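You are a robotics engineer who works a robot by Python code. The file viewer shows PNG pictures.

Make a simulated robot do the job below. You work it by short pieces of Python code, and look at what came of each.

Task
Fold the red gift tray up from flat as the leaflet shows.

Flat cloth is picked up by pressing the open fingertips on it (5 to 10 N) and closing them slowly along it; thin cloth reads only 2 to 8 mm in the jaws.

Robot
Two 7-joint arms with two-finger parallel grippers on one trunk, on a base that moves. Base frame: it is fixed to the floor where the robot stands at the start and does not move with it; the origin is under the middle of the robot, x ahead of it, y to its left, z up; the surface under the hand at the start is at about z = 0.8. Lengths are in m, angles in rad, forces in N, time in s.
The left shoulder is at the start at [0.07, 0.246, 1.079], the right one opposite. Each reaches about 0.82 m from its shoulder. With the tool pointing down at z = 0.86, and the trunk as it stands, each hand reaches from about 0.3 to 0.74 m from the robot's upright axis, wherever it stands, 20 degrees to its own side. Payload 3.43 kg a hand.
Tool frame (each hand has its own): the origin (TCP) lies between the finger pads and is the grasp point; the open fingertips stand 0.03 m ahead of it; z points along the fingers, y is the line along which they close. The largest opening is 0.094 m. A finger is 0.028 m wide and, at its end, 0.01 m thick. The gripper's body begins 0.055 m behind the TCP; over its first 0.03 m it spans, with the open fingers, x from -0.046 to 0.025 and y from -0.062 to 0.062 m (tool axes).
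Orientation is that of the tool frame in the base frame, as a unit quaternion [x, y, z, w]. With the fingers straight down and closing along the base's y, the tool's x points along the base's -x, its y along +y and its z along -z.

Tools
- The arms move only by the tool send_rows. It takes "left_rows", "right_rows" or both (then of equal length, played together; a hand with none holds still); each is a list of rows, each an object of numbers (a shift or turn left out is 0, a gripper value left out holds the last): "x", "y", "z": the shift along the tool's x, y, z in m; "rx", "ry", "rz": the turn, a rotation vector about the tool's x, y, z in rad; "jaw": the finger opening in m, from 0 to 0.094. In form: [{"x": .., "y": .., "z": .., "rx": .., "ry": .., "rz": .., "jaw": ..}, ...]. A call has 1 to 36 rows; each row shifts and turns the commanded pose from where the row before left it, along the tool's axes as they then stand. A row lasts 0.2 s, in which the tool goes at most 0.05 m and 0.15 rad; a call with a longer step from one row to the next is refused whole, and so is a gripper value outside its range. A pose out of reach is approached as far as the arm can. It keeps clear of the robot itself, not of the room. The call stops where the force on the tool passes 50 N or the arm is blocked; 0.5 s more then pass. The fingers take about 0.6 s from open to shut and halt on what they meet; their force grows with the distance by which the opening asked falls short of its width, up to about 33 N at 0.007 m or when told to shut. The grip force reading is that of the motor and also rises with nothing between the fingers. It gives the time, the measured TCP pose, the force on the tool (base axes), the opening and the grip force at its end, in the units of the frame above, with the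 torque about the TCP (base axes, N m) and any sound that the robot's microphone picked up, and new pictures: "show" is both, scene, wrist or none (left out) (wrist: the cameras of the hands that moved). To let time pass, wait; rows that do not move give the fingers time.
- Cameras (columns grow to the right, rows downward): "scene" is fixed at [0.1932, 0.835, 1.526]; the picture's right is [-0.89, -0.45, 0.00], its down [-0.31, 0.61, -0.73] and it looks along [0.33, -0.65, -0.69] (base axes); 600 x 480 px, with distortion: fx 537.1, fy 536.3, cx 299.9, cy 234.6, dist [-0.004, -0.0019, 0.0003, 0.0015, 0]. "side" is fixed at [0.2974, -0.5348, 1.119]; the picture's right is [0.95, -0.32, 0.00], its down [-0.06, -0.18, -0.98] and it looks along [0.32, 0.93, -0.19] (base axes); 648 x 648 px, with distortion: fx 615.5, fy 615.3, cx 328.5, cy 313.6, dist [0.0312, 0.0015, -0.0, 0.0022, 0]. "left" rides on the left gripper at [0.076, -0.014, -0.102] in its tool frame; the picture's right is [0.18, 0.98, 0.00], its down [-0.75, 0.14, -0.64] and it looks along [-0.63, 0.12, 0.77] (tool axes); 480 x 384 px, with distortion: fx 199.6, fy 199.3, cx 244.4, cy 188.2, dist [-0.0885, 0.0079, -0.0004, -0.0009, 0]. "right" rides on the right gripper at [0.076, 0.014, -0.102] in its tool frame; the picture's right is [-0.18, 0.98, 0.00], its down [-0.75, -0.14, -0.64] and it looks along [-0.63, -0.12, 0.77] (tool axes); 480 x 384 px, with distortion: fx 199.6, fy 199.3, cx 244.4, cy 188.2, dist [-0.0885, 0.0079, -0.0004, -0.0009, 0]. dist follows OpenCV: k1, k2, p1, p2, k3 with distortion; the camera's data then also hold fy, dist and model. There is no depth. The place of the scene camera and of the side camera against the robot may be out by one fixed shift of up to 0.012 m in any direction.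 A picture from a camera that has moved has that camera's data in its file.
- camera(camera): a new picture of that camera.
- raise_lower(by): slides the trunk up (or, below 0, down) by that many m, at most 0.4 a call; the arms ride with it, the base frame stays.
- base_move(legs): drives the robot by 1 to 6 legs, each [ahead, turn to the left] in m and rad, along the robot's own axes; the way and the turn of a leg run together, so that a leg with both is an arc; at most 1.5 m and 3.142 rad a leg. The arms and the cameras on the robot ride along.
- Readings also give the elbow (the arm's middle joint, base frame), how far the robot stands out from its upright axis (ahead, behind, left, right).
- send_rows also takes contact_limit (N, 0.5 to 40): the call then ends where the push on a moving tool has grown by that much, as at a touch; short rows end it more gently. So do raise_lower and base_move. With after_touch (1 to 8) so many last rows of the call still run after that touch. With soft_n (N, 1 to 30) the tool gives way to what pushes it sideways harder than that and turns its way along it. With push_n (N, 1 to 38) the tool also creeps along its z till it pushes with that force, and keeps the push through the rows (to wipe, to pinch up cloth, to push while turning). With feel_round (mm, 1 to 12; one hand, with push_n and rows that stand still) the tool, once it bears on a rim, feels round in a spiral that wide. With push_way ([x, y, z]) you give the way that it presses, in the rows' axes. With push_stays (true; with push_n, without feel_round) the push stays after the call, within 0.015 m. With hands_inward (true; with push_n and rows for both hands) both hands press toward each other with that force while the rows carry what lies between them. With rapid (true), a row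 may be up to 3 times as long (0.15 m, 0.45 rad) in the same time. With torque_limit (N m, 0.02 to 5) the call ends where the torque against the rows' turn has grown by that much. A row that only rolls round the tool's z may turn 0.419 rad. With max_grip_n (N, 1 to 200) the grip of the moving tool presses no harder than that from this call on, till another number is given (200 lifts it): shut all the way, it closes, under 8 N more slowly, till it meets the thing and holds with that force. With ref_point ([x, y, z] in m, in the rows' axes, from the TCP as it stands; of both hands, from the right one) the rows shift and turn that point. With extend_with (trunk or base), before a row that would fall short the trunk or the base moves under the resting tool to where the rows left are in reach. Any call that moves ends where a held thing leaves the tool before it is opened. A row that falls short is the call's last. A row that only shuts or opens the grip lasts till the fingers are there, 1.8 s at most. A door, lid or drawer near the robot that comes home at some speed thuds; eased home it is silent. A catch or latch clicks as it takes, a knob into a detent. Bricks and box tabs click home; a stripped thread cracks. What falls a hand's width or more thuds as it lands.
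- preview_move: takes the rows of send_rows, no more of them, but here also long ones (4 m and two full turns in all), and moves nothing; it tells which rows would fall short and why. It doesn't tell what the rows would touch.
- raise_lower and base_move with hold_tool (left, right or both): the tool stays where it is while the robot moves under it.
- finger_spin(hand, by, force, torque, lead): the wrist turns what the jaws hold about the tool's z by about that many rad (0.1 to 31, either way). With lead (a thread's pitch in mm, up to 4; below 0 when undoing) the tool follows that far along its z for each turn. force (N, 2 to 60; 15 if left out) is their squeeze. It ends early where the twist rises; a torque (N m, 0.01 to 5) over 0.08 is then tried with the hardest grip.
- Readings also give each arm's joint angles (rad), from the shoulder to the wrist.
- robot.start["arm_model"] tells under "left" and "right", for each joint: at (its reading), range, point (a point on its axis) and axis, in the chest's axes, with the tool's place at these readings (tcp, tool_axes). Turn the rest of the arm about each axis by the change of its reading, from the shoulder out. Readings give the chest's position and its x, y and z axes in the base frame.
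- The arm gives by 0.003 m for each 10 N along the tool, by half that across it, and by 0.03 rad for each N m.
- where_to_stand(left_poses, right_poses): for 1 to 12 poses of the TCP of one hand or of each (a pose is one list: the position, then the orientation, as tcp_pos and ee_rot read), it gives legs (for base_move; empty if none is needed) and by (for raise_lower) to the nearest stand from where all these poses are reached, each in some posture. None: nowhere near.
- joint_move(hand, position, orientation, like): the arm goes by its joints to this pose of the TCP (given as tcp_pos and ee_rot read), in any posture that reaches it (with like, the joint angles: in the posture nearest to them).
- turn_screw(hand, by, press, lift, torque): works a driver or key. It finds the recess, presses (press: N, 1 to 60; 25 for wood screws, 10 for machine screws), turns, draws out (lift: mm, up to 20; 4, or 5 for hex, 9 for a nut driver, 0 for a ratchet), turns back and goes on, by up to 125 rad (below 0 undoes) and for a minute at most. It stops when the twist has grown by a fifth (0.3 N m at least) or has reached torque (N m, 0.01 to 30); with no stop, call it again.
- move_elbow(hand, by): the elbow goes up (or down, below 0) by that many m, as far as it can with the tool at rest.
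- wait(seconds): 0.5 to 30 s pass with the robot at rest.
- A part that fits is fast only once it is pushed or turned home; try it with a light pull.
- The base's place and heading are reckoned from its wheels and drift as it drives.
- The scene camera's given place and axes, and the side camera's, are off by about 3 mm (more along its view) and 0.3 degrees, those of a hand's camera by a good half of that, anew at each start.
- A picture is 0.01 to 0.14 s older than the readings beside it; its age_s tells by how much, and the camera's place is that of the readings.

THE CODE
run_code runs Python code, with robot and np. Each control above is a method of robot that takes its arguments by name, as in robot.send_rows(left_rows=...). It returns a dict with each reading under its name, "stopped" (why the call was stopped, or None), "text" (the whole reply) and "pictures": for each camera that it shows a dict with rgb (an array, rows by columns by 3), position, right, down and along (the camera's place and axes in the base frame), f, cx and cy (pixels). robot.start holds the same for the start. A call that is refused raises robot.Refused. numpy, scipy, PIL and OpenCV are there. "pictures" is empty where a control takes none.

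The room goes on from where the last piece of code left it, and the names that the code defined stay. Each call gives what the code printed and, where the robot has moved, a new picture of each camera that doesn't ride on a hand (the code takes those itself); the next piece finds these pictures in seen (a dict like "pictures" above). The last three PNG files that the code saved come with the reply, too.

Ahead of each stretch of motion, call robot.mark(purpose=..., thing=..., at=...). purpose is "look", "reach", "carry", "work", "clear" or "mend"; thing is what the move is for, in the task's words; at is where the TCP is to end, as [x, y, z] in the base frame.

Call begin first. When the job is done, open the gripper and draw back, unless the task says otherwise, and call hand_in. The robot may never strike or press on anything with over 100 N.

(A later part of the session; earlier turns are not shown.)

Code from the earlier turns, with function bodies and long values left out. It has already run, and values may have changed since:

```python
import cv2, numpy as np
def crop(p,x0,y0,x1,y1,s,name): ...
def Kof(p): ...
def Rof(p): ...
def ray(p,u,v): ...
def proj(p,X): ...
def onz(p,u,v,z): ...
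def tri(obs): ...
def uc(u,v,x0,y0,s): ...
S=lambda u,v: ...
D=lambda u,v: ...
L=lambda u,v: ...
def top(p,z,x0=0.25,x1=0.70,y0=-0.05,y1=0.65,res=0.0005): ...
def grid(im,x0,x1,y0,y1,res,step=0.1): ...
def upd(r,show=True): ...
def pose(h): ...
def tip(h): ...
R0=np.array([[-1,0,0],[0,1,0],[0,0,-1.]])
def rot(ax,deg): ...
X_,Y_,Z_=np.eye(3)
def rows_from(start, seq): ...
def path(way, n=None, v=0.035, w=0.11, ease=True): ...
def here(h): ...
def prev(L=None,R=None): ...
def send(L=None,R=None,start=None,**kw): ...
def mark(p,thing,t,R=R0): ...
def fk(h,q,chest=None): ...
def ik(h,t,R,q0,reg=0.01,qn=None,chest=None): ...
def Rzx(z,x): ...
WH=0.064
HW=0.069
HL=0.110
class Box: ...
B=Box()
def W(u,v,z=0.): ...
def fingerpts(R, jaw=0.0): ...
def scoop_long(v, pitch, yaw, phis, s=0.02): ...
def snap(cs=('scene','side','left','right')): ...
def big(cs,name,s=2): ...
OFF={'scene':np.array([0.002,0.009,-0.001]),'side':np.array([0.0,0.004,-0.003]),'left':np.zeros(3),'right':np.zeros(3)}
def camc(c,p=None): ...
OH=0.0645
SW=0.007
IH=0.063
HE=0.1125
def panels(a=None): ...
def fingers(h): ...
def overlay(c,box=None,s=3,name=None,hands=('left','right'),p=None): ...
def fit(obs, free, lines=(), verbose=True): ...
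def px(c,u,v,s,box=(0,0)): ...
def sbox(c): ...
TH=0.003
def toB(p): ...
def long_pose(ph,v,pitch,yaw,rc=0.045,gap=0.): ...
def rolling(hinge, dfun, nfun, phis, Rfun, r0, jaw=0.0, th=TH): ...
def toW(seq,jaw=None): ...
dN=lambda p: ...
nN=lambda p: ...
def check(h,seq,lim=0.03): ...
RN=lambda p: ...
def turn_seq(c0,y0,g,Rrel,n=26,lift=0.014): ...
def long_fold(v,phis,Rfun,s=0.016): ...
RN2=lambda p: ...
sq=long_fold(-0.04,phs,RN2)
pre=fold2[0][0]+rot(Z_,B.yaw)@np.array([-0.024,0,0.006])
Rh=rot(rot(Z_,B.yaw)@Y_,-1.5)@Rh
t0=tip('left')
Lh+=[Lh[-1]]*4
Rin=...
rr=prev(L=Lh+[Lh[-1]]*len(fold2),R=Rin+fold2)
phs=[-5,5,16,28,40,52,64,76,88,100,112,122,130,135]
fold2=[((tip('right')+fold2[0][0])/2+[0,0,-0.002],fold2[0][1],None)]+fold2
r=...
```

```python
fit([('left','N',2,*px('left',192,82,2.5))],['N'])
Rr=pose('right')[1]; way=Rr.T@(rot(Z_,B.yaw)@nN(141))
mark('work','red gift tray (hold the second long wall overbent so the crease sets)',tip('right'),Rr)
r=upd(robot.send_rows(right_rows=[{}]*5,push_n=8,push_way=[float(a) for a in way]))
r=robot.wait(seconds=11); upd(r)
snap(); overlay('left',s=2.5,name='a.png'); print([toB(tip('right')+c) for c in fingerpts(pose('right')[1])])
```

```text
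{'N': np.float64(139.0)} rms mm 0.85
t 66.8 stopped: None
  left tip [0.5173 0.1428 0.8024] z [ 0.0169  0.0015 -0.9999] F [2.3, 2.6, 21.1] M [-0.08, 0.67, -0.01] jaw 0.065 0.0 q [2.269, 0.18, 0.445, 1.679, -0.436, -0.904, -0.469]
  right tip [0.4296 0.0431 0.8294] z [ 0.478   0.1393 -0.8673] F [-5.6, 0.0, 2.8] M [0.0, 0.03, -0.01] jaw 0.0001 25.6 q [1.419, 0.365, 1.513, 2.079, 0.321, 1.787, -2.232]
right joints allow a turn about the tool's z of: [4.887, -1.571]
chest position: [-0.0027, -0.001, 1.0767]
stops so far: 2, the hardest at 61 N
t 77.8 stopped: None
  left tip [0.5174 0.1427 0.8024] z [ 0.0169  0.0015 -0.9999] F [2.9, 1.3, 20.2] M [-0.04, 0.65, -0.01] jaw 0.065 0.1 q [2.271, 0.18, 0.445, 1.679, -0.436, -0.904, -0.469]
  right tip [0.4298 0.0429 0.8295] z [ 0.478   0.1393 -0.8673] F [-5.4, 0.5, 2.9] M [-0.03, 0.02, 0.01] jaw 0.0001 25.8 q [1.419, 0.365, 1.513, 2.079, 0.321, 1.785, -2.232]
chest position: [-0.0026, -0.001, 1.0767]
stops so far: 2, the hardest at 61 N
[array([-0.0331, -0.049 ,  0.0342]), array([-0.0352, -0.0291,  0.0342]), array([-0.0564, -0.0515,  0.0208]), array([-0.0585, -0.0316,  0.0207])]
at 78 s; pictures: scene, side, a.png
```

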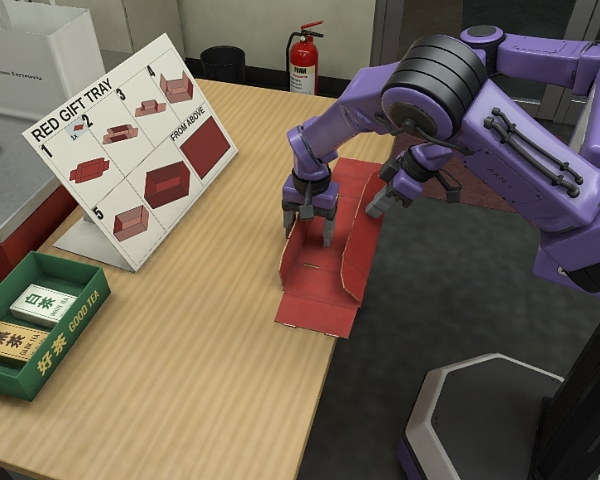

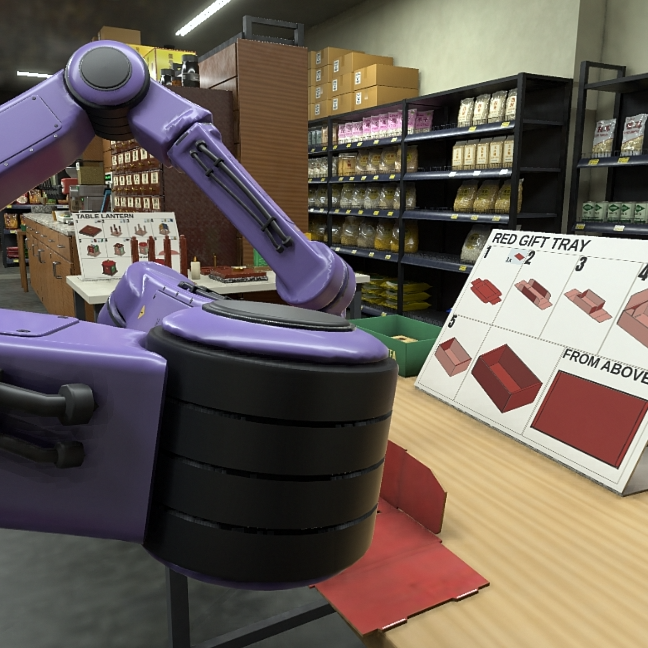

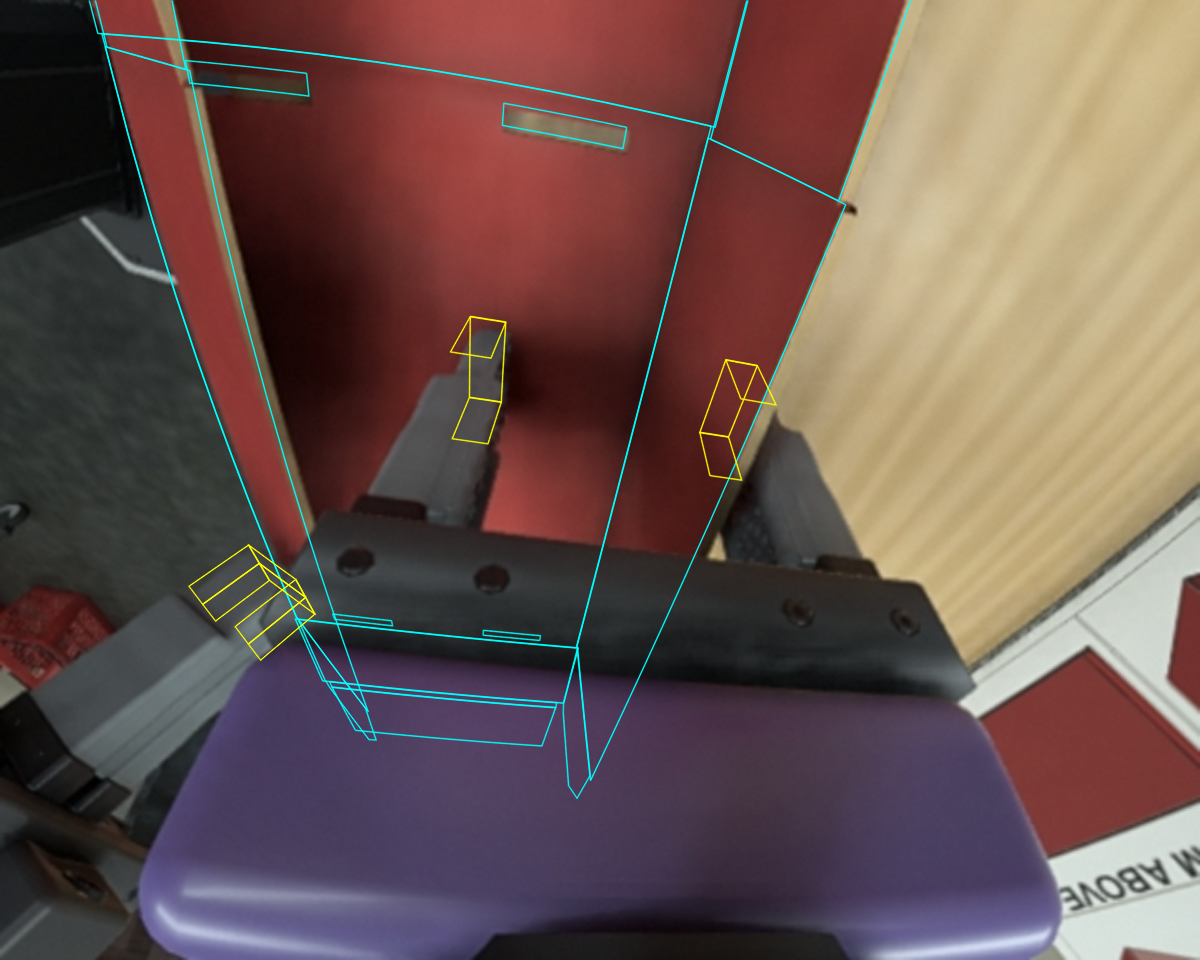

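```python
PROF=[(0,0.010,0.0125),(0.022,0.010,0.0125),(0.0225,0.015,0.014),(0.045,0.020,0.014),(0.07,0.021,0.014)]
def fsurf(R,jaw=0.,sides=(-1,1)):
    ss=np.r_[np.arange(0,0.07,0.002),0.0225]; t=np.interp(ss,[p[0] for p in PROF],[p[1] for p in PROF]); w=np.interp(ss,[p[0] for p in PROF],[p[2] for p in PROF])
    return np.array([R@np.array([sx*w[i],sy*(jaw/2+e*t[i]),-ss[i]]) for i in range(len(ss)) for sx in(-1,1) for sy in sides for e in(0,1)])
def ear_pose(su,sv,g,Rb,zt=0.016,r=0.043,wall=None,gap=0.,jaw=0.,sides=(-1,1)):
    if wall is None: wall=np.interp(g,[0,45,90,140],[82,91,84,77])
    f=np.radians(wall); d=np.array([su*np.cos(f),0,np.sin(f)]); n=np.array([-su*np.sin(f),0,np.cos(f)]); G=np.radians(g)
    w=sv*Y_*np.cos(G)+n*np.sin(G); m=-sv*Y_*np.sin(G)+n*np.cos(G)
    hg=np.array([su*HW,sv*HL,0])+d*zt
    F=fsurf(Rb,jaw,sides); c0=F[:4*len(sides)].mean(0); F=F[F[:,2]+zt<0.058]
    p=hg+w*r-c0; mh=m*[1,1,0]; mh/=np.linalg.norm(mh); p[2]=zt
    pen=np.max((F+p-hg)@m)+TH+gap
    return p-mh*pen/(mh@m),Rb
def lean(sv,l,p=0): return rot(X_,-sv*l)@rot(Y_,-p)@R0     # body leans toward sv*v by l, toward the robot by p
print(lean(-1,20,10)[:,2])
rel=long_fold(-0.04,[134,122,108,94],RN2)
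Rn=lean(-1,18,8); Rf=lean(-1,18,0)
gs=[0,16,34,52,70,88,104,118,129,136,139]
e1=[ear_pose(-1,-1,g,Rn) for g in gs]
app=path([(rel[-1][0],rel[-1][1],0),(np.array([-0.104,-0.062,0.036]),rot(Z_,4)@lean(-1,5,26),0),(np.array([-0.112,-0.115,0.024]),lean(-1,13,14),0),(np.array([-0.104,-0.150,0.017]),Rn,0)],n=6,ease=False)
s1=rel+[(a,b) for a,b,c in app]+e1
for a in s1: print(a[0])
S1=toW(s1); check('right',S1,0.035)
e2=[ear_pose(1,-1,g,Rf) for g in gs]
mid=path([(e1[-1][0],Rn,0),(e1[-1][0]+[0.002,-0.03,0],Rn,0),(np.array([-0.005,-0.165,0.018]),lean(-1,18,5),0),(np.array([0.07,-0.203,0.018]),Rf,0),(np.array([0.106,-0.185,0.017]),Rf,0),(np.array([0.104,-0.160,0.016]),Rf,0)],n=12,ease=False)
s2=[(a,b) for a,b,c in mid]+e2
print();
for a in s2: print(a[0])
S2=toW(s2)
prev(R=S1[::2]+S2)
```

```text
[ 0.1736  0.3368 -0.9254]
[-0.0505 -0.04    0.0299]
[-0.0587 -0.04    0.0354]
[-0.0694 -0.04    0.0394]
[-0.0809 -0.04    0.0406]
[-0.0968 -0.0514  0.0383]
[-0.1052 -0.0657  0.0352]
[-0.1093 -0.0836  0.0311]
[-0.1117 -0.1041  0.0264]
[-0.1109 -0.1258  0.0218]
[-0.104 -0.15   0.017]
[-0.0889 -0.153   0.016 ]
[-0.0755 -0.1562  0.016 ]
[-0.0605 -0.1559  0.016 ]
[-0.046  -0.1504  0.016 ]
[-0.0348 -0.1395  0.016 ]
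[-0.0283 -0.1241  0.016 ]
[-0.0261 -0.115   0.016 ]
[-0.026  -0.1058  0.016 ]
[-0.0275 -0.098   0.016 ]
[-0.0293 -0.0929  0.016 ]
[-0.0303 -0.0907  0.016 ]
right steps mm [ 5 10 11 12 20 17 19 21 22 26 15 14 15 15 16 17  9  9  8  5  2]

[-0.0294 -0.1101  0.016 ]
[-0.0267 -0.1286  0.0161]
[-0.0185 -0.147   0.0171]
[-0.0072 -0.1626  0.018 ]
[ 0.0058 -0.1747  0.018 ]
[ 0.0223 -0.1864  0.018 ]
[ 0.0409 -0.196   0.018 ]
[ 0.0596 -0.202   0.018 ]
[ 0.0782 -0.202   0.0179]
[ 0.0996 -0.1933  0.0174]
[ 0.106  -0.1805  0.0168]
[ 0.104 -0.16   0.016]
[ 0.0942 -0.153   0.016 ]
[ 0.0791 -0.1572  0.016 ]
[ 0.0612 -0.1564  0.016 ]
[ 0.0463 -0.1508  0.016 ]
[ 0.035 -0.14   0.016]
[ 0.0283 -0.1244  0.016 ]
[ 0.0262 -0.1145  0.016 ]
[ 0.0262 -0.1053  0.016 ]
[ 0.0278 -0.0975  0.016 ]
[ 0.0297 -0.0925  0.016 ]
[ 0.0307 -0.0903  0.016 ]
right hand would fall short: row 20, 21, 22, 23 (row 20: joint 7 at its end (1 is at the shoulder); short by 0.011 m and 0.017 rad; another posture of the arm reaches the last pose; with extend_with the robot looks for a place from which the rows are in reach)
at 78 s; pictures: scene, side
```

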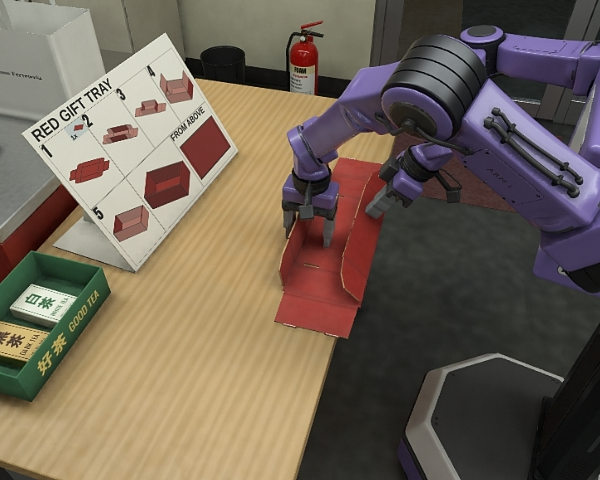

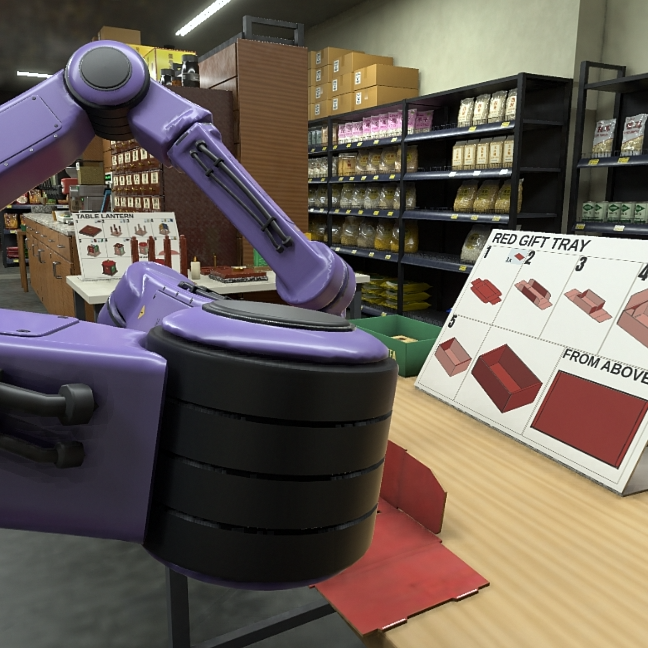

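```python
Rf=rot(X_,18)@rot(Z_,-25)@R0
e2=[ear_pose(1,-1,g,Rf) for g in gs]
mid=path([(e1[-1][0],Rn,0),(e1[-1][0]+[0.002,-0.03,0],Rn,0),(np.array([-0.005,-0.165,0.018]),rot(X_,18)@rot(Y_,-5)@rot(Z_,-10)@R0,0),(np.array([0.07,-0.205,0.018]),Rf,0),(np.array([0.110,-0.187,0.017]),Rf,0),(np.array([0.108,-0.160,0.016]),Rf,0)],n=12,ease=False)
s2=[(a,b) for a,b,c in mid]+e2; S2=toW(s2)
rr=prev(R=S1[::2]+S2)
if 'every row' in rr['text']:
    mark('reach','red gift tray (near right ear)',S1[9][0],S1[9][1])
    mark('work','red gift tray (fold the near right ear in and overbend it)',S1[-1][0],S1[-1][1])
    r=send(R=S1+[S1[-1]]*2)
    snap(); B.a.update(N=78,NR=136)
    OFF['scene']=np.array([0.002,0.012,-0.001])
    overlay('left',s=2.5,name='a.png'); overlay('scene',s=4,name='b.png');overlay('right',s=2.5,name='c.png');
```

```text
every row is in reach
t 83.4 stopped: None
  left tip [0.5175 0.1426 0.8023] z [ 0.0154  0.0028 -0.9999] F [1.5, 2.1, 19.0] M [-0.11, 0.66, -0.03] jaw 0.0652 0.0 q [2.274, 0.182, 0.447, 1.681, -0.431, -0.911, -0.469]
  right tip [ 0.4574 -0.0029  0.8119] z [ 0.0852  0.3287 -0.9406] F [-0.4, -0.2, 0.6] M [0.0, -0.02, 0.03] jaw 0.0001 25.2 q [1.241, 0.6, 1.759, 1.904, 0.873, 1.562, -2.492]
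right joints allow a turn about the tool's z of: [6.283, -0.698]
chest position: [-0.0014, 0.0003, 1.0767]
stops so far: 2, the hardest at 61 N
at 83 s; pictures: scene, side, a.png, b.png, c.png
```

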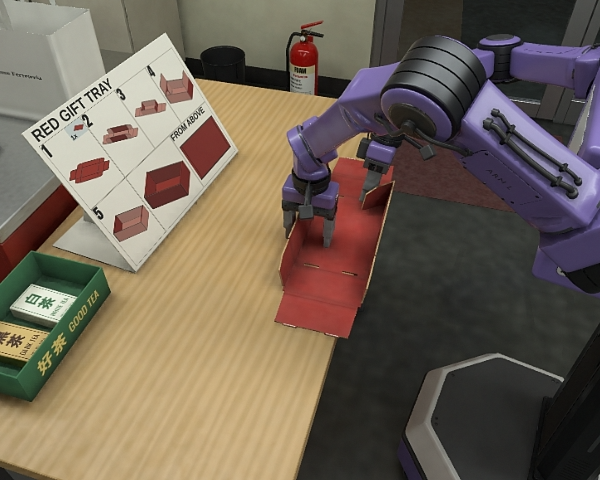

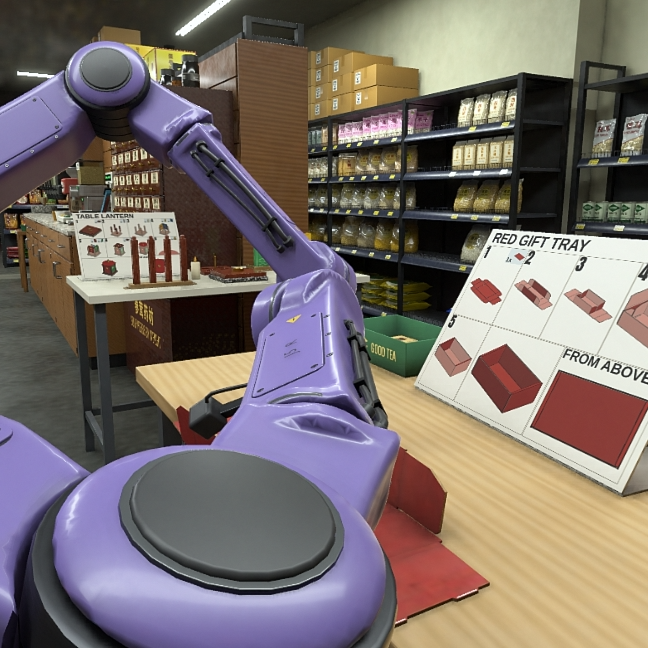

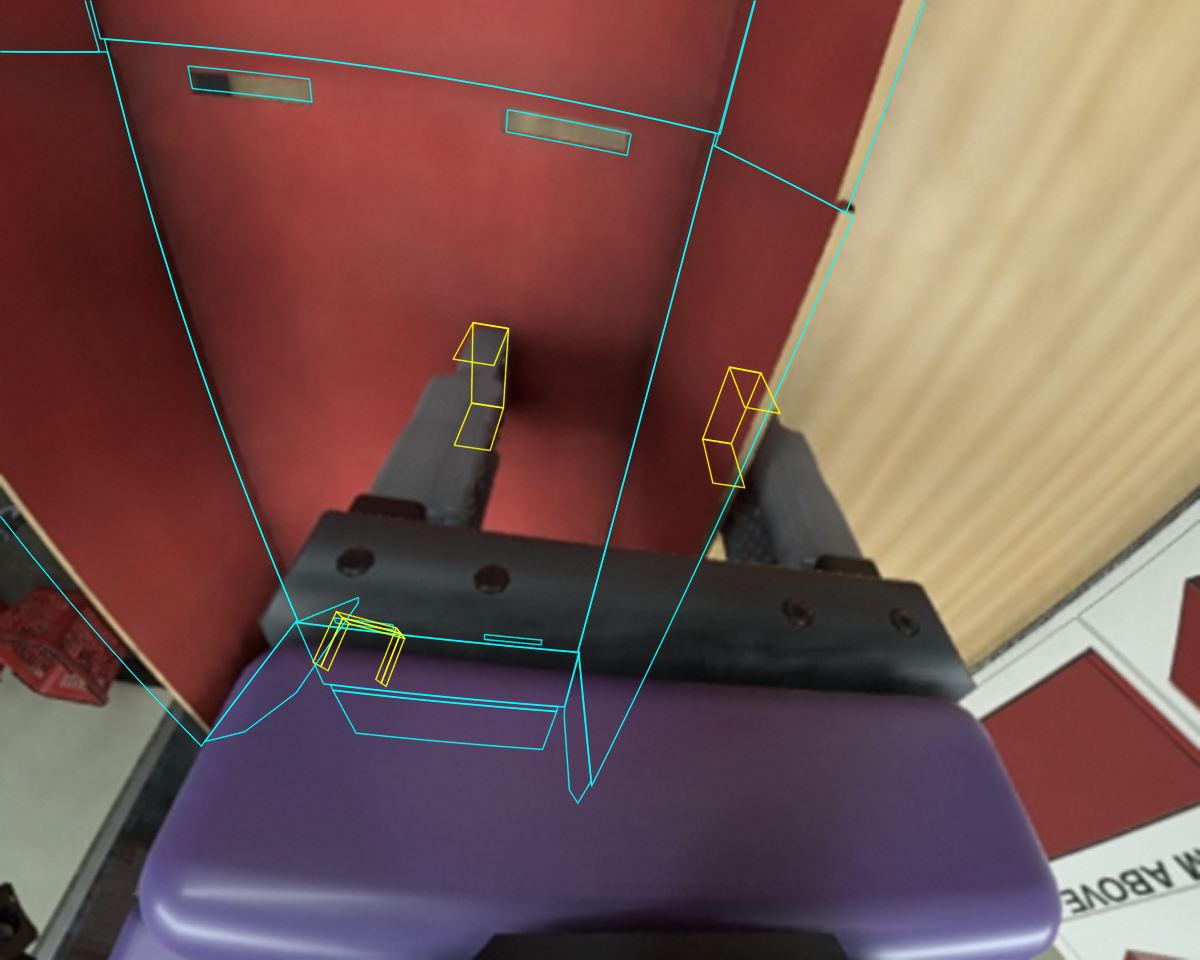

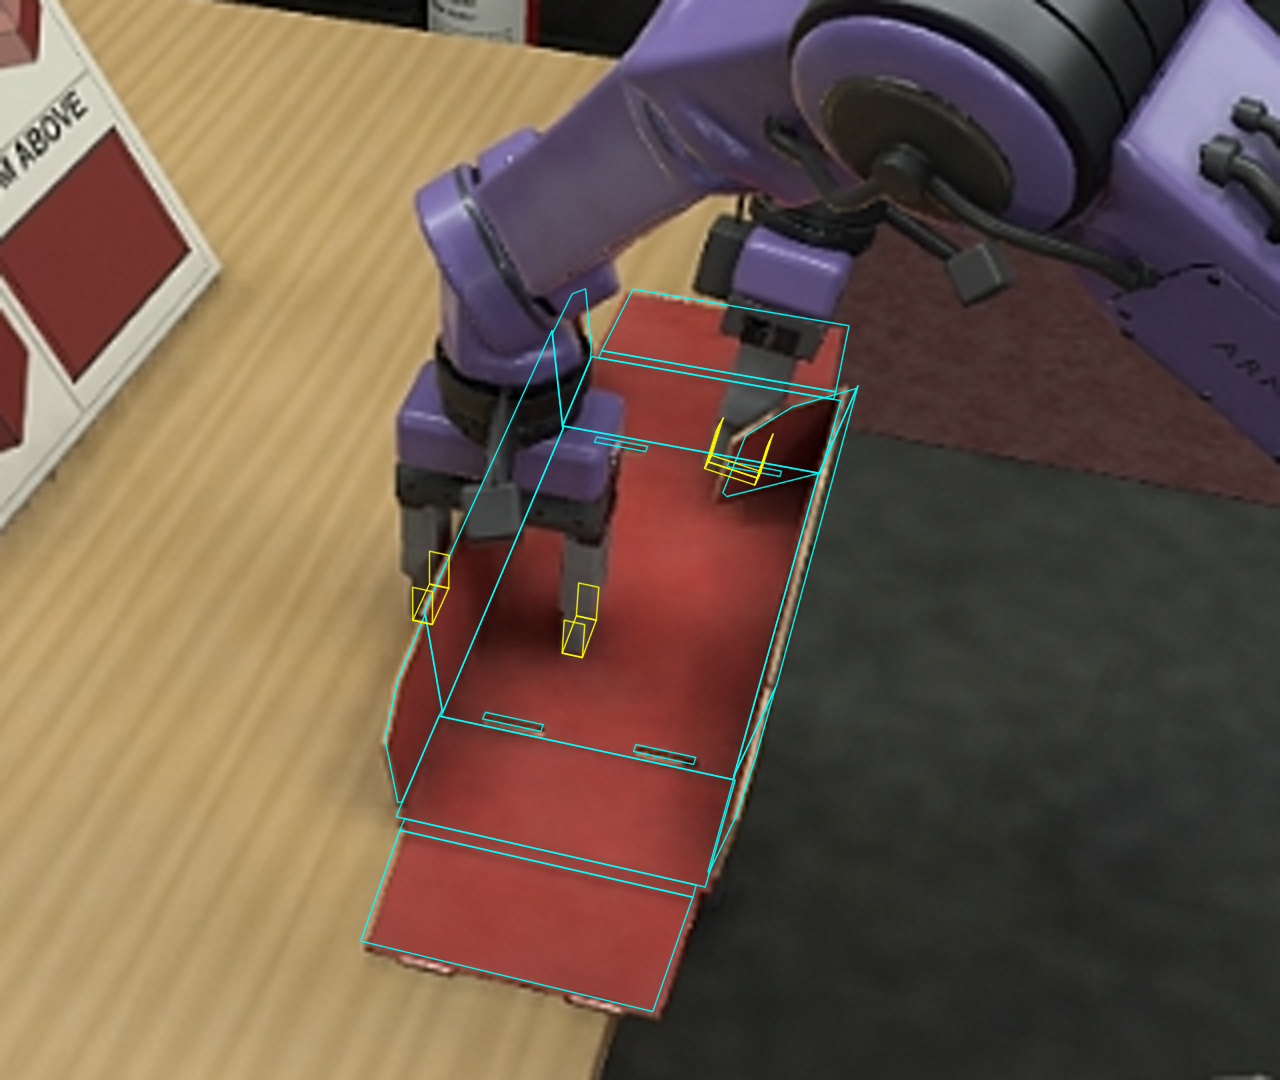

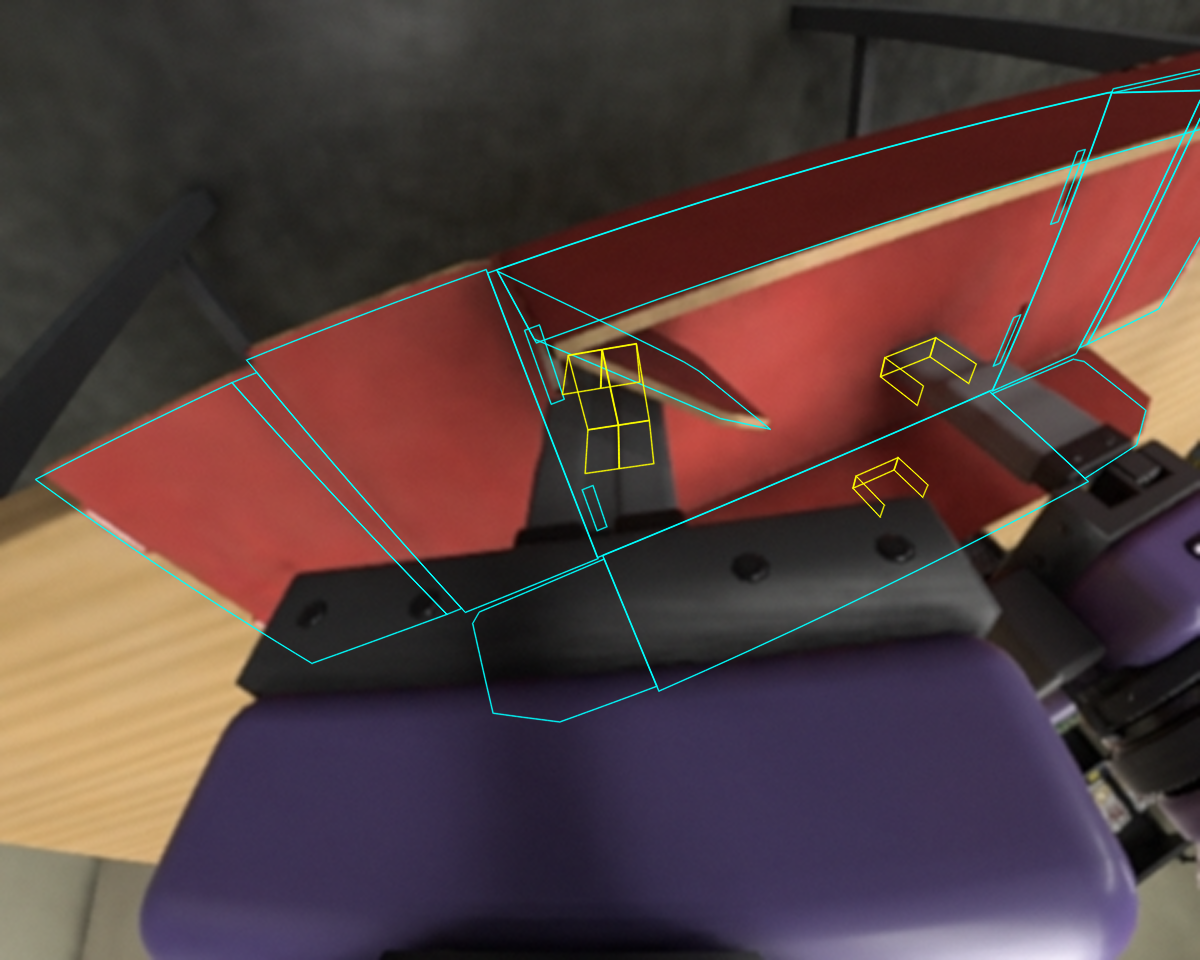

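```python
r=robot.wait(seconds=4); upd(r,show=False)
check('right',S2,0.03)
mark('work','red gift tray (go round the far right ear, fold it in and overbend it)',S2[-1][0],S2[-1][1])
r=send(R=S2+[S2[-1]]*2)
snap(); B.a.update(N=83,NR=75,F=79,FR=138)
overlay('scene',s=4,name='b.png');overlay('right',s=2.5,name='c.png'); print(toB(tip('right')))
```

```text
right steps mm [23 19 18 18 18 21 22 21 20 25 15 22 10 25 18 13 14 15 15 12  7  5  2]
t 92.4 stopped: None
  left tip [0.5175 0.1425 0.8023] z [ 0.0154  0.0028 -0.9999] F [0.8, 1.1, 19.8] M [-0.07, 0.7, -0.08] jaw 0.0652 0.1 q [2.271, 0.18, 0.447, 1.681, -0.433, -0.909, -0.471]
  right tip [0.5146 0.0073 0.8185] z [-0.0551  0.2999 -0.9524] F [0.6, -1.6, -0.1] M [-0.03, -0.01, -0.04] jaw 0.0001 25.6 q [1.292, 0.405, 1.794, 1.497, 0.988, 1.71, -2.361]
right joints allow a turn about the tool's z of: [5.934, -0.698]
chest position: [-0.0015, -0.0005, 1.0771]
stops so far: 2, the hardest at 61 N
[ 0.0312 -0.0905  0.0165]
at 92 s; pictures: scene, side, b.png, c.png
```

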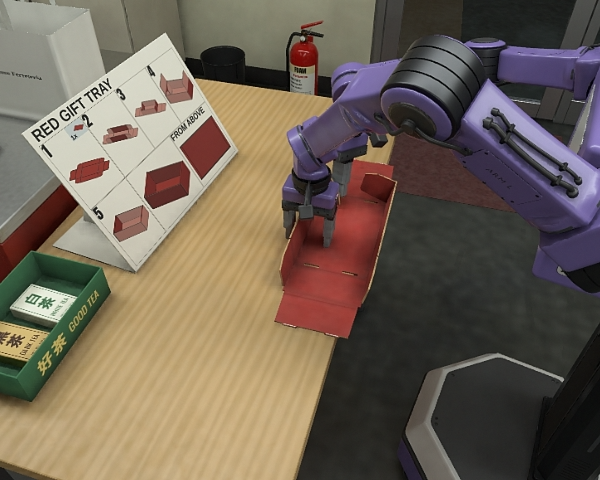

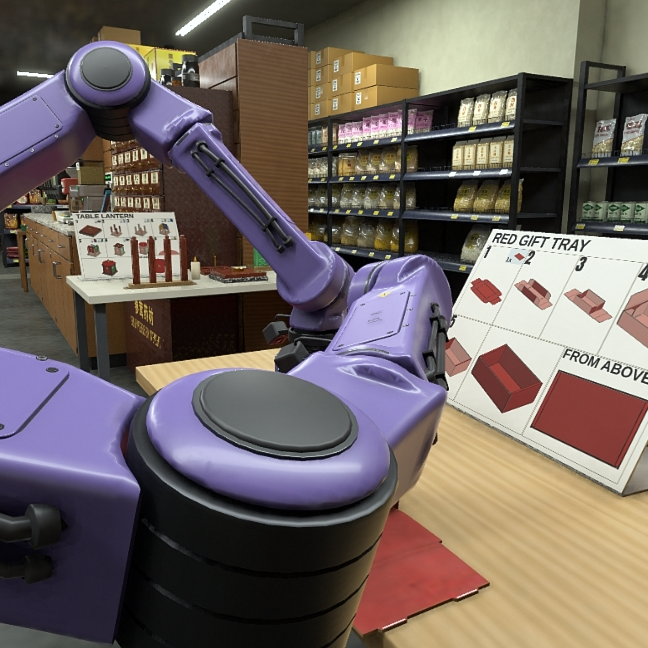

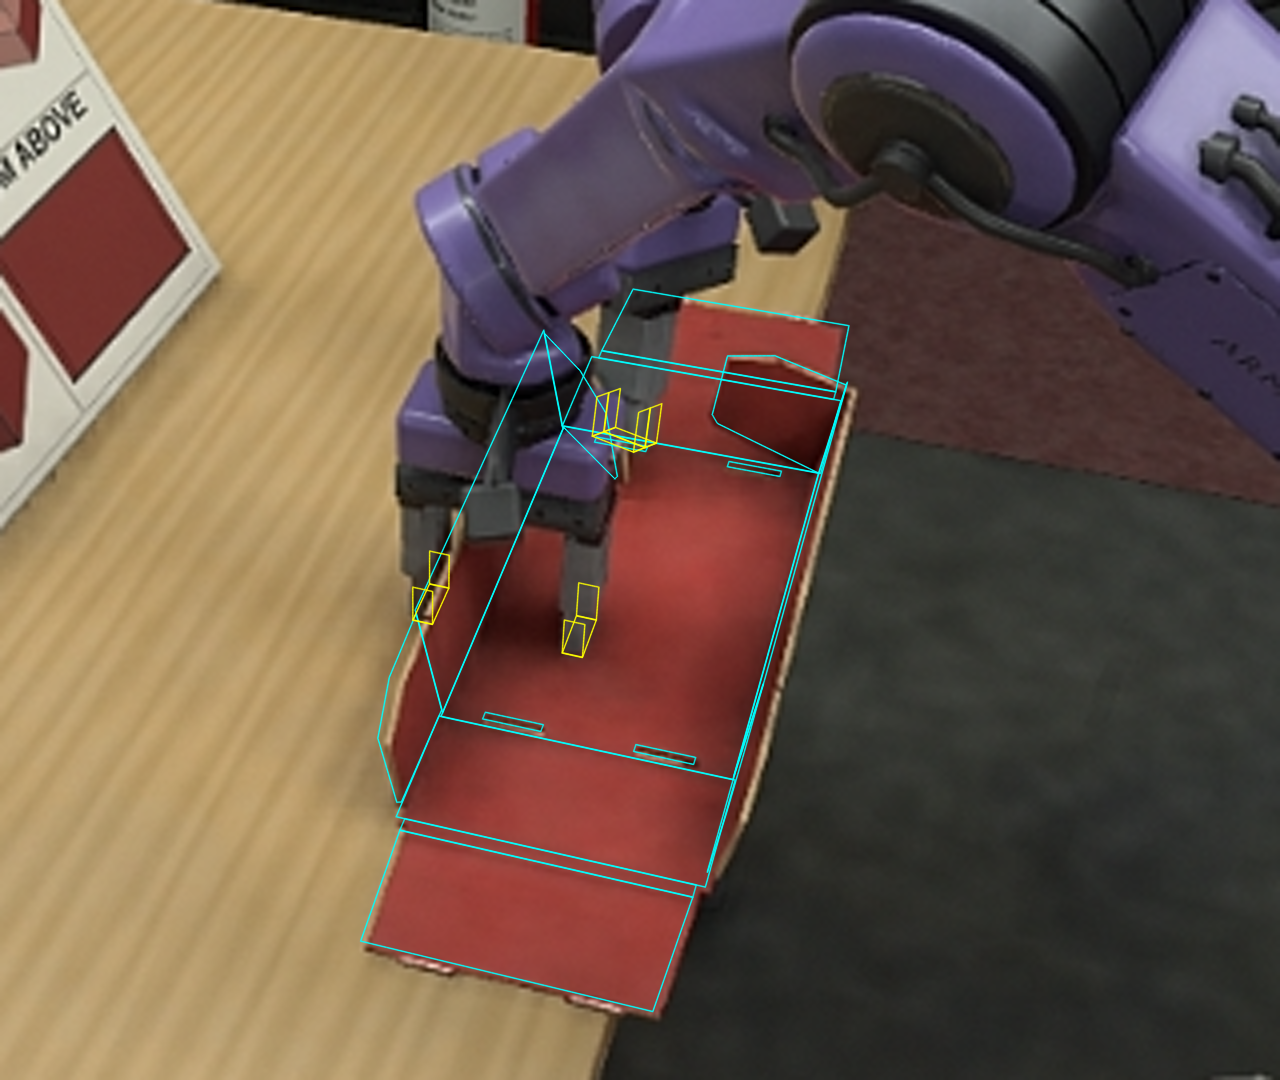

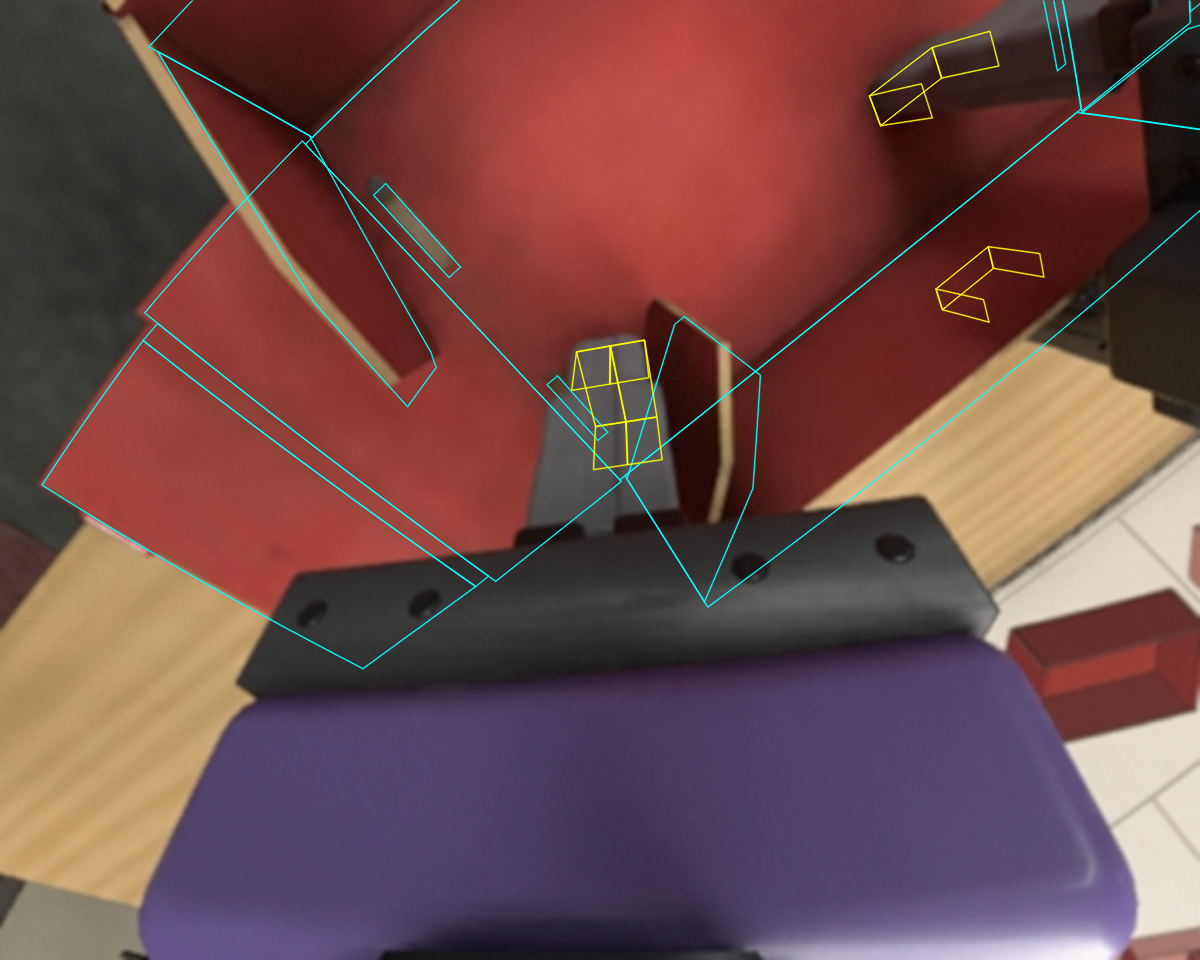

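```python
sb=sbox('scene')
fit([('scene','N',2,*px('scene',776,690,4,sb)),('scene','F',2,*px('scene',433,612,4,sb)),('scene','FL',3,*px('scene',389,745,4,sb))],['N','F'])
fit([('right','NR',3,*px('right',398,378,2.5)),('right','FR',3,*px('right',724,345,2.5))],['NR','FR'])
def toBR(R): return rot(Z_,B.yaw).T@R
# right hand: off the ear's end and down on the base
Rhold=lean(-1,0)@rot(Z_,0)
Rhold=rot(Z_,-12)@R0
t0=toB(tip('right')); Rc=toBR(pose('right')[1])
swR=path([(t0,Rc,0),(np.array([0.008,-0.078,0.018]),rot(X_,13)@rot(Z_,-21)@R0,0),(np.array([-0.004,-0.055,0.014]),rot(X_,4)@rot(Z_,-15)@R0,0.01),(np.array([-0.002,-0.05,0.006]),Rhold,0.03)],n=9)
# left hand: slide along the far wall to the far left ear, jaws across
RL=rot(X_,-15)@rot(Z_,-90)@R0
print(RL)
def ear2(su,sv,g,Rb,jaw,**k):
    side=(1,) if (Rb[0,1]*su>0) else (-1,)
    # only the pad side of the outer finger bears on the ear
    return ear_pose(su,sv,g,Rb,jaw=jaw,sides=side,**k)
JW=0.05
e3=[ear2(1,1,g,RL,JW) for g in gs]
for a in e3: print(a[0])
```

```text
{'N': np.float64(77.3), 'F': np.float64(86.5)} rms mm 1.15
{'NR': np.float64(79.2), 'FR': np.float64(134.5)} rms mm 0.65
[[-0.      1.      0.    ]
 [ 0.9659  0.     -0.2588]
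 [-0.2588 -0.     -0.9659]]
[0.055 0.153 0.016]
[0.0401 0.1547 0.016 ]
[0.0269 0.1534 0.016 ]
[0.0147 0.1488 0.016 ]
[0.0049 0.1398 0.016 ]
[-0.0016  0.1267  0.016 ]
[-0.0039  0.1151  0.016 ]
[-0.0032  0.1042  0.016 ]
[-0.0005  0.0955  0.016 ]
[0.0022 0.09   0.016 ]
[0.0037 0.0877 0.016 ]
at 92 s; pictures: none, as the robot has not moved
```

```python
JW=0.056
RHr=rot(X_,10)@rot(Z_,-90)@R0      # right holder, camera toward +v, leaning to -v
hR=np.array([-0.044,-0.066,0.008])
t0=toB(tip('right')); Rc=toBR(pose('right')[1])
swR=path([(t0,Rc,0),(np.array([0.027,-0.122,0.034]),rot(X_,17)@rot(Z_,-35)@R0,0),(np.array([0.012,-0.122,0.082]),rot(X_,14)@rot(Z_,-60)@R0,0.01),(np.array([-0.04,-0.085,0.086]),rot(X_,11)@rot(Z_,-86)@R0,0.088),(np.array([-0.045,-0.075,0.06]),RHr,0.094),(hR,RHr,0.094)],n=16)
tl=toB(tip('left')); Rlc=toBR(pose('left')[1])
e3=[ear2(1,1,g,RL,JW) for g in [0,16,34,52,70,88,104,118,128,133]]
swL=path([(tl,Rlc,0.066),(tl+[0,0.008,0.018],Rlc,0.066),(np.array([0.059,0.10,0.019]),rot(X_,-8)@rot(Z_,-90)@R0,0.064),(e3[0][0]+[0.008,0,0.002],RL,JW)],n=10)
swL=[(tl,Rlc,0.066)]*4+swL+[swL[-1]]*2
e4=[ear2(-1,1,g,RL,JW) for g in [0,16,34,52,70,88,104,118,129,136,139]]
for a in e4: print(a[0])
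rnd=path([(e3[-1][0],RL,0),(e3[-1][0]+[-0.003,0.04,0],RL,0),(np.array([-0.018,0.178,0.018]),RL,0),(np.array([-0.05,0.200,0.018]),RL,0),(np.array([-0.064,0.185,0.017]),RL,0),(np.array([-0.061,0.160,0.016]),RL,0)],n=9,ease=False)
# end flap model, in (s outward, z) about the mid-plane hinge
def dd(a): return np.array([np.cos(np.radians(a)),np.sin(np.radians(a))])
def nn(a): return np.array([-np.sin(np.radians(a)),np.cos(np.radians(a))])
def h2(al,be): return np.array([0,-0.0015])+OH*dd(al)+SW*dd(al+be/2)
def v3(sv,sz,u=0.,pt=True): return np.array([u,sv*(sz[0]+(HE if pt else 0)),sz[1]])
def fdense(R,jaw,side):
    ss=np.r_[np.arange(0,0.07,0.0005)]; t=np.interp(ss,[p[0] for p in PROF],[p[1] for p in PROF]); w=np.interp(ss,[p[0] for p in PROF],[p[2] for p in PROF])
    return np.vstack([np.c_[sx*w,side*(jaw/2+e*t),-ss] for sx in(-1,0,1) for e in(0,1)])@R.T
def flap_pose(sv,al,be,lam,pit,jaw,u,r):
    Rb=lean(sv,lam,pit); side=-sv       # leading finger
    F=fdense(Rb,jaw,side); ps=al+be; d=v3(sv,dd(ps),0,False); n=v3(sv,nn(ps),0,False); o=v3(sv,h2(al,be))
    c=Rb@np.array([0,side*(jaw/2+0.005),0]); p=o+d*r-c; p[0]=u
    Q=F+p-o; ok=(Q[:,0]>-0.0645)&(Q@d<IH)&(Q@d>0)
    return p-n*(np.max(Q[ok]@n)+TH),Rb,jaw
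def trail_gap(sv,pz,al):
    p,Rb,jaw=pz; c=p+Rb@np.array([0,sv*jaw/2,0]); q=np.array([sv*c[1]-HE,c[2]+0.0015]); return -(q@nn(al))-TH,q@dd(al)
K1=[(-4,0,38,26,0,-0.064,0.038),(3,2,38,26,0,-0.064,0.038),(10,7,38,26,0,-0.063,0.038),(18,13,39,25,0,-0.060,0.038),(27,20,41,23,0.004,-0.053,0.038),(36,27,44,19,0.012,-0.044,0.038),(45,34,48,14,0.024,-0.034,0.038),(54,41,52,9,0.036,-0.023,0.038),(62,48,55,5,0.046,-0.013,0.038),(69,55,56,2,0.052,-0.005,0.038),(75,62,55,0,0.054,0,0.038),(80,68,52,0,0.055,0,0.038),(84,76,46,0,0.056,0,0.038)]
for k in K1:
    pz=flap_pose(1,*k); print(k[:2],pz[0],'trail gap,h',np.round(trail_gap(1,pz,k[0]),4))
```

```text
[-0.052  0.153  0.016]
[-0.0371  0.1547  0.016 ]
[-0.0239  0.1534  0.016 ]
[-0.0117  0.1488  0.016 ]
[-0.0019  0.1398  0.016 ]
[0.0046 0.1267 0.016 ]
[0.0069 0.1151 0.016 ]
[0.0062 0.1042 0.016 ]
[0.0035 0.0955 0.016 ]
[0.0008 0.09   0.016 ]
[-0.0007  0.0877  0.016 ]
(-4, 0) [-0.064   0.2231 -0.0487] trail gap,h [0.0363 0.1136]
(3, 2) [-0.064   0.2287 -0.032 ] trail gap,h [0.0336 0.1145]
(10, 7) [-0.063   0.2327 -0.0121] trail gap,h [0.0283 0.1166]
(18, 13) [-0.06    0.2289  0.0174] trail gap,h [0.015  0.1165]
(27, 20) [-0.053   0.2177  0.045 ] trail gap,h [0.0052 0.1156]
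(36, 27) [-0.044   0.2024  0.0639] trail gap,h [0.0028 0.1122]
(45, 34) [-0.034   0.1887  0.0733] trail gap,h [0.01   0.1061]
(54, 41) [-0.023   0.1705  0.0778] trail gap,h [0.0146 0.0933]
(62, 48) [-0.013   0.1514  0.077 ] trail gap,h [0.0149 0.0771]
(69, 55) [-0.005   0.1338  0.0734] trail gap,h [0.0113 0.0626]
(75, 62) [0.     0.1206 0.0702] trail gap,h [0.0069 0.054 ]
(80, 68) [0.     0.1111 0.0669] trail gap,h [0.0042 0.0488]
(84, 76) [0.     0.1045 0.0627] trail gap,h [0.0038 0.045 ]
at 92 s; pictures: none, as the robot has not moved
```

```python
def straddle_pose(sv,al,be,lam,r,u=0.,gap=0.001):
    # leading pad corner on the inner wall at r, trailing pad corner on the outer wall
    ps=al+be; c=h2(al,be)+r*dd(ps)-TH*nn(ps); e=np.array([-np.cos(np.radians(lam)),np.sin(np.radians(lam))])
    o=np.array([0,-0.0015]); j=((c-o)@nn(al)+TH+gap)/(e@nn(al)); t=c-e*j/2
    return v3(sv,t,u),lean(sv,lam),j
K2=[(85,86,39,0.037),(86,97,32,0.038),(86,110,24,0.039),(86,124,16,0.040),(87,137,10,0.041)]
K3=[(87,150,5,0.042),(88,161,2,0.042),(88,170,0,0.042)]
for k in K2+K3:
    pz=straddle_pose(1,*k); print(k[:2],pz[0],round(pz[2],4),np.round(trail_gap(1,pz,k[0]),4))
def tw(seq): return [(W(*a[0]),rot(Z_,B.yaw)@a[1],a[2] if len(a)>2 else None) for a in seq]
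print(len(swL),len(swR))
Lall=swL[3::2]+e3[1::3]+rnd[2::3]+e4[1::3]
Lall+=[(np.array([0,0.15,0.03]),RL,0.05),(np.array([-0.06,0.20,0.04]),rot(X_,-25)@rot(Z_,-45)@R0,0.02),(np.array([-0.11,0.23,0.0]),lean(1,38,26),0)]
Lall+=[flap_pose(1,*k) for k in K1[::2]]+[straddle_pose(1,*k) for k in (K2+K3)[1::2]]
Rall=swR[3::2]; Rall+=[Rall[-1]]*(len(Lall)-len(Rall)); print(len(Lall))
prev(L=tw(Lall),R=tw(Rall))
```

```text
(85, 86) [0.     0.0991 0.0598] 0.0549 [0.001  0.0445]
(86, 97) [0.     0.0967 0.0546] 0.0536 [0.001  0.0423]
(86, 110) [0.     0.0963 0.0491] 0.0505 [0.001  0.0407]
(86, 124) [0.     0.097  0.0428] 0.046 [0.001  0.0383]
(87, 137) [0.     0.0981 0.0359] 0.041 [0.001  0.0341]
(87, 150) [0.    0.101 0.03 ] 0.0344 [0.001  0.0302]
(88, 161) [0.     0.1037 0.0257] 0.0274 [0.001  0.0269]
(88, 170) [0.     0.1068 0.0234] 0.0212 [0.001 0.025]
16 16
31
left hand would fall short: row 20 (row 20: joint 1, 4 at its end (1 is at the shoulder); short by 0.021 m and 0.244 rad; another posture of the arm reaches the last pose; with extend_with the robot looks for a place from which the rows are in reach)
at 92 s; pictures: scene, side
```

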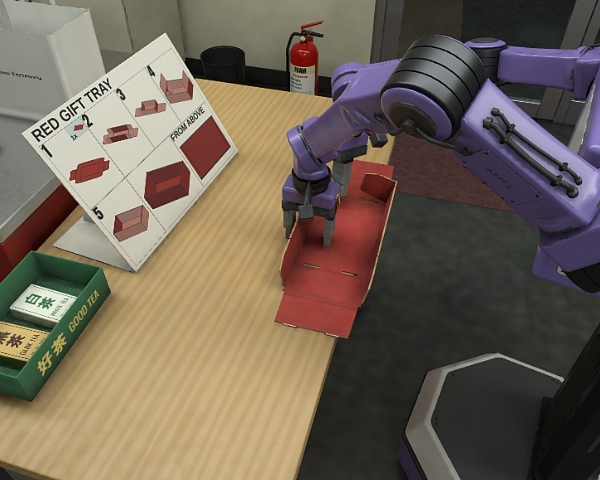

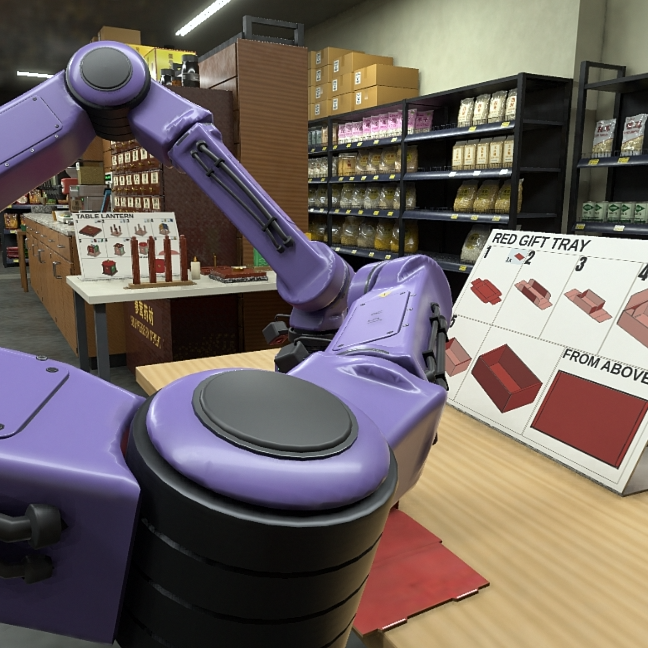

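```python
r=robot.wait(seconds=3); upd(r,show=False)
Rl_cmd=rot(rot(Z_,B.yaw)@Y_,-0.8)@pose('left')[1]
tl_cmd=np.array([0.5187,0.1424,0.7931]); print(Rl_cmd[:,2])
tl=toB(tl_cmd); Rlc=toBR(Rl_cmd)
swL=path([(tl,Rlc,0.066),(tl+[0,0.002,0.014],Rlc,0.066),(np.array([0.059,0.06,0.018]),rot(X_,-3)@rot(Z_,-90)@R0,0.066),(np.array([0.060,0.11,0.019]),rot(X_,-10)@rot(Z_,-90)@R0,0.062),(e3[0][0]+[0.007,0,0.001],RL,JW)],n=11)
swL=[(tl,Rlc,None)]*4+swL+[swL[-1]]
for a,b in zip(swL,swR): print(a[0],b[0],round(b[2],3))
SL,SR=tw(swL),tw(swR); check('left',SL,0.04); check('right',SR,0.04)
mark('reach','red gift tray (far left ear; other hand astride the near wall)',SL[-1][0],SL[-1][1])
r=send(L=SL,R=SR,start={'left':(tl_cmd-0.03*Rl_cmd[:,2],Rl_cmd)})
print(toB(tip('left')),toB(tip('right')))
snap(); B.a.update(FR=75,F=83)
overlay('left',s=2.5,name='a.png'); overlay('scene',s=4,name='b.png');overlay('right',s=2.5,name='c.png');
```

```text
[ 0.0291  0.0053 -0.9996]
[ 0.0595  0.0417 -0.0089] [ 0.0307 -0.0962  0.0188] 0.0
[ 0.0595  0.0417 -0.0089] [ 0.0291 -0.1128  0.0258] 0.0
[ 0.0595  0.0417 -0.0089] [ 0.0266 -0.122   0.0355] 0.0
[ 0.0595  0.0417 -0.0089] [ 0.024  -0.122   0.0475] 0.002
[ 0.0595  0.0418 -0.0049] [ 0.0213 -0.122   0.0607] 0.005
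[0.0595 0.0437 0.0052] [ 0.0182 -0.122   0.0725] 0.007
[0.0591 0.0539 0.016 ] [ 0.0143 -0.122   0.0804] 0.009
[0.0591 0.067  0.0183] [ 0.0087 -0.1213  0.0828] 0.018
[0.0594 0.081  0.0187] [-0.0015 -0.1164  0.084 ] 0.034
[0.0598 0.0958 0.0189] [-0.0143 -0.1081  0.085 ] 0.051
[0.06   0.1104 0.019 ] [-0.0273 -0.0981  0.0857] 0.067
[0.0599 0.1246 0.0187] [-0.0377 -0.0879  0.086 ] 0.083
[0.0595 0.1388 0.018 ] [-0.0445 -0.0772  0.0683] 0.092
[0.0592 0.1494 0.0173] [-0.0449 -0.07    0.0382] 0.094
[0.059 0.153 0.017] [-0.0444 -0.0666  0.0157] 0.094
[0.059 0.153 0.017] [-0.044 -0.066  0.008] 0.094
left steps mm [ 9  0  0  0  4 10 15 13 14 15 15 14 14 11  4  0]
right steps mm [ 6 18 14 12 13 12  9  6 11 15 16 15 22 31 23  8]
t 99.7 stopped: None
  left tip [0.4979 0.2516 0.8195] z [ 0.0415 -0.2567 -0.9656] F [0.1, 0.5, -1.0] M [0.02, 0.03, -0.03] jaw 0.0567 0.0 q [2.414, 0.705, 0.316, 1.845, -0.483, -0.88, -0.82]
  right tip [0.4368 0.0186 0.8113] z [-0.0352  0.1721 -0.9844] F [-0.6, -0.4, 0.2] M [0.04, 0.0, -0.02] jaw 0.0927 0.0 q [1.203, 0.401, 1.82, 1.777, 0.719, 1.915, -1.052]
left joints allow a turn about the tool's z of: [2.618, -4.887]
right joints allow a turn about the tool's z of: [5.061, -2.094]
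chest position: [-0.0004, 0.0012, 1.0774]
stops so far: 2, the hardest at 61 N
[0.0587 0.1528 0.0175] [-0.0433 -0.0655  0.0093]
at 100 s; pictures: scene, side, a.png, b.png, c.png
```

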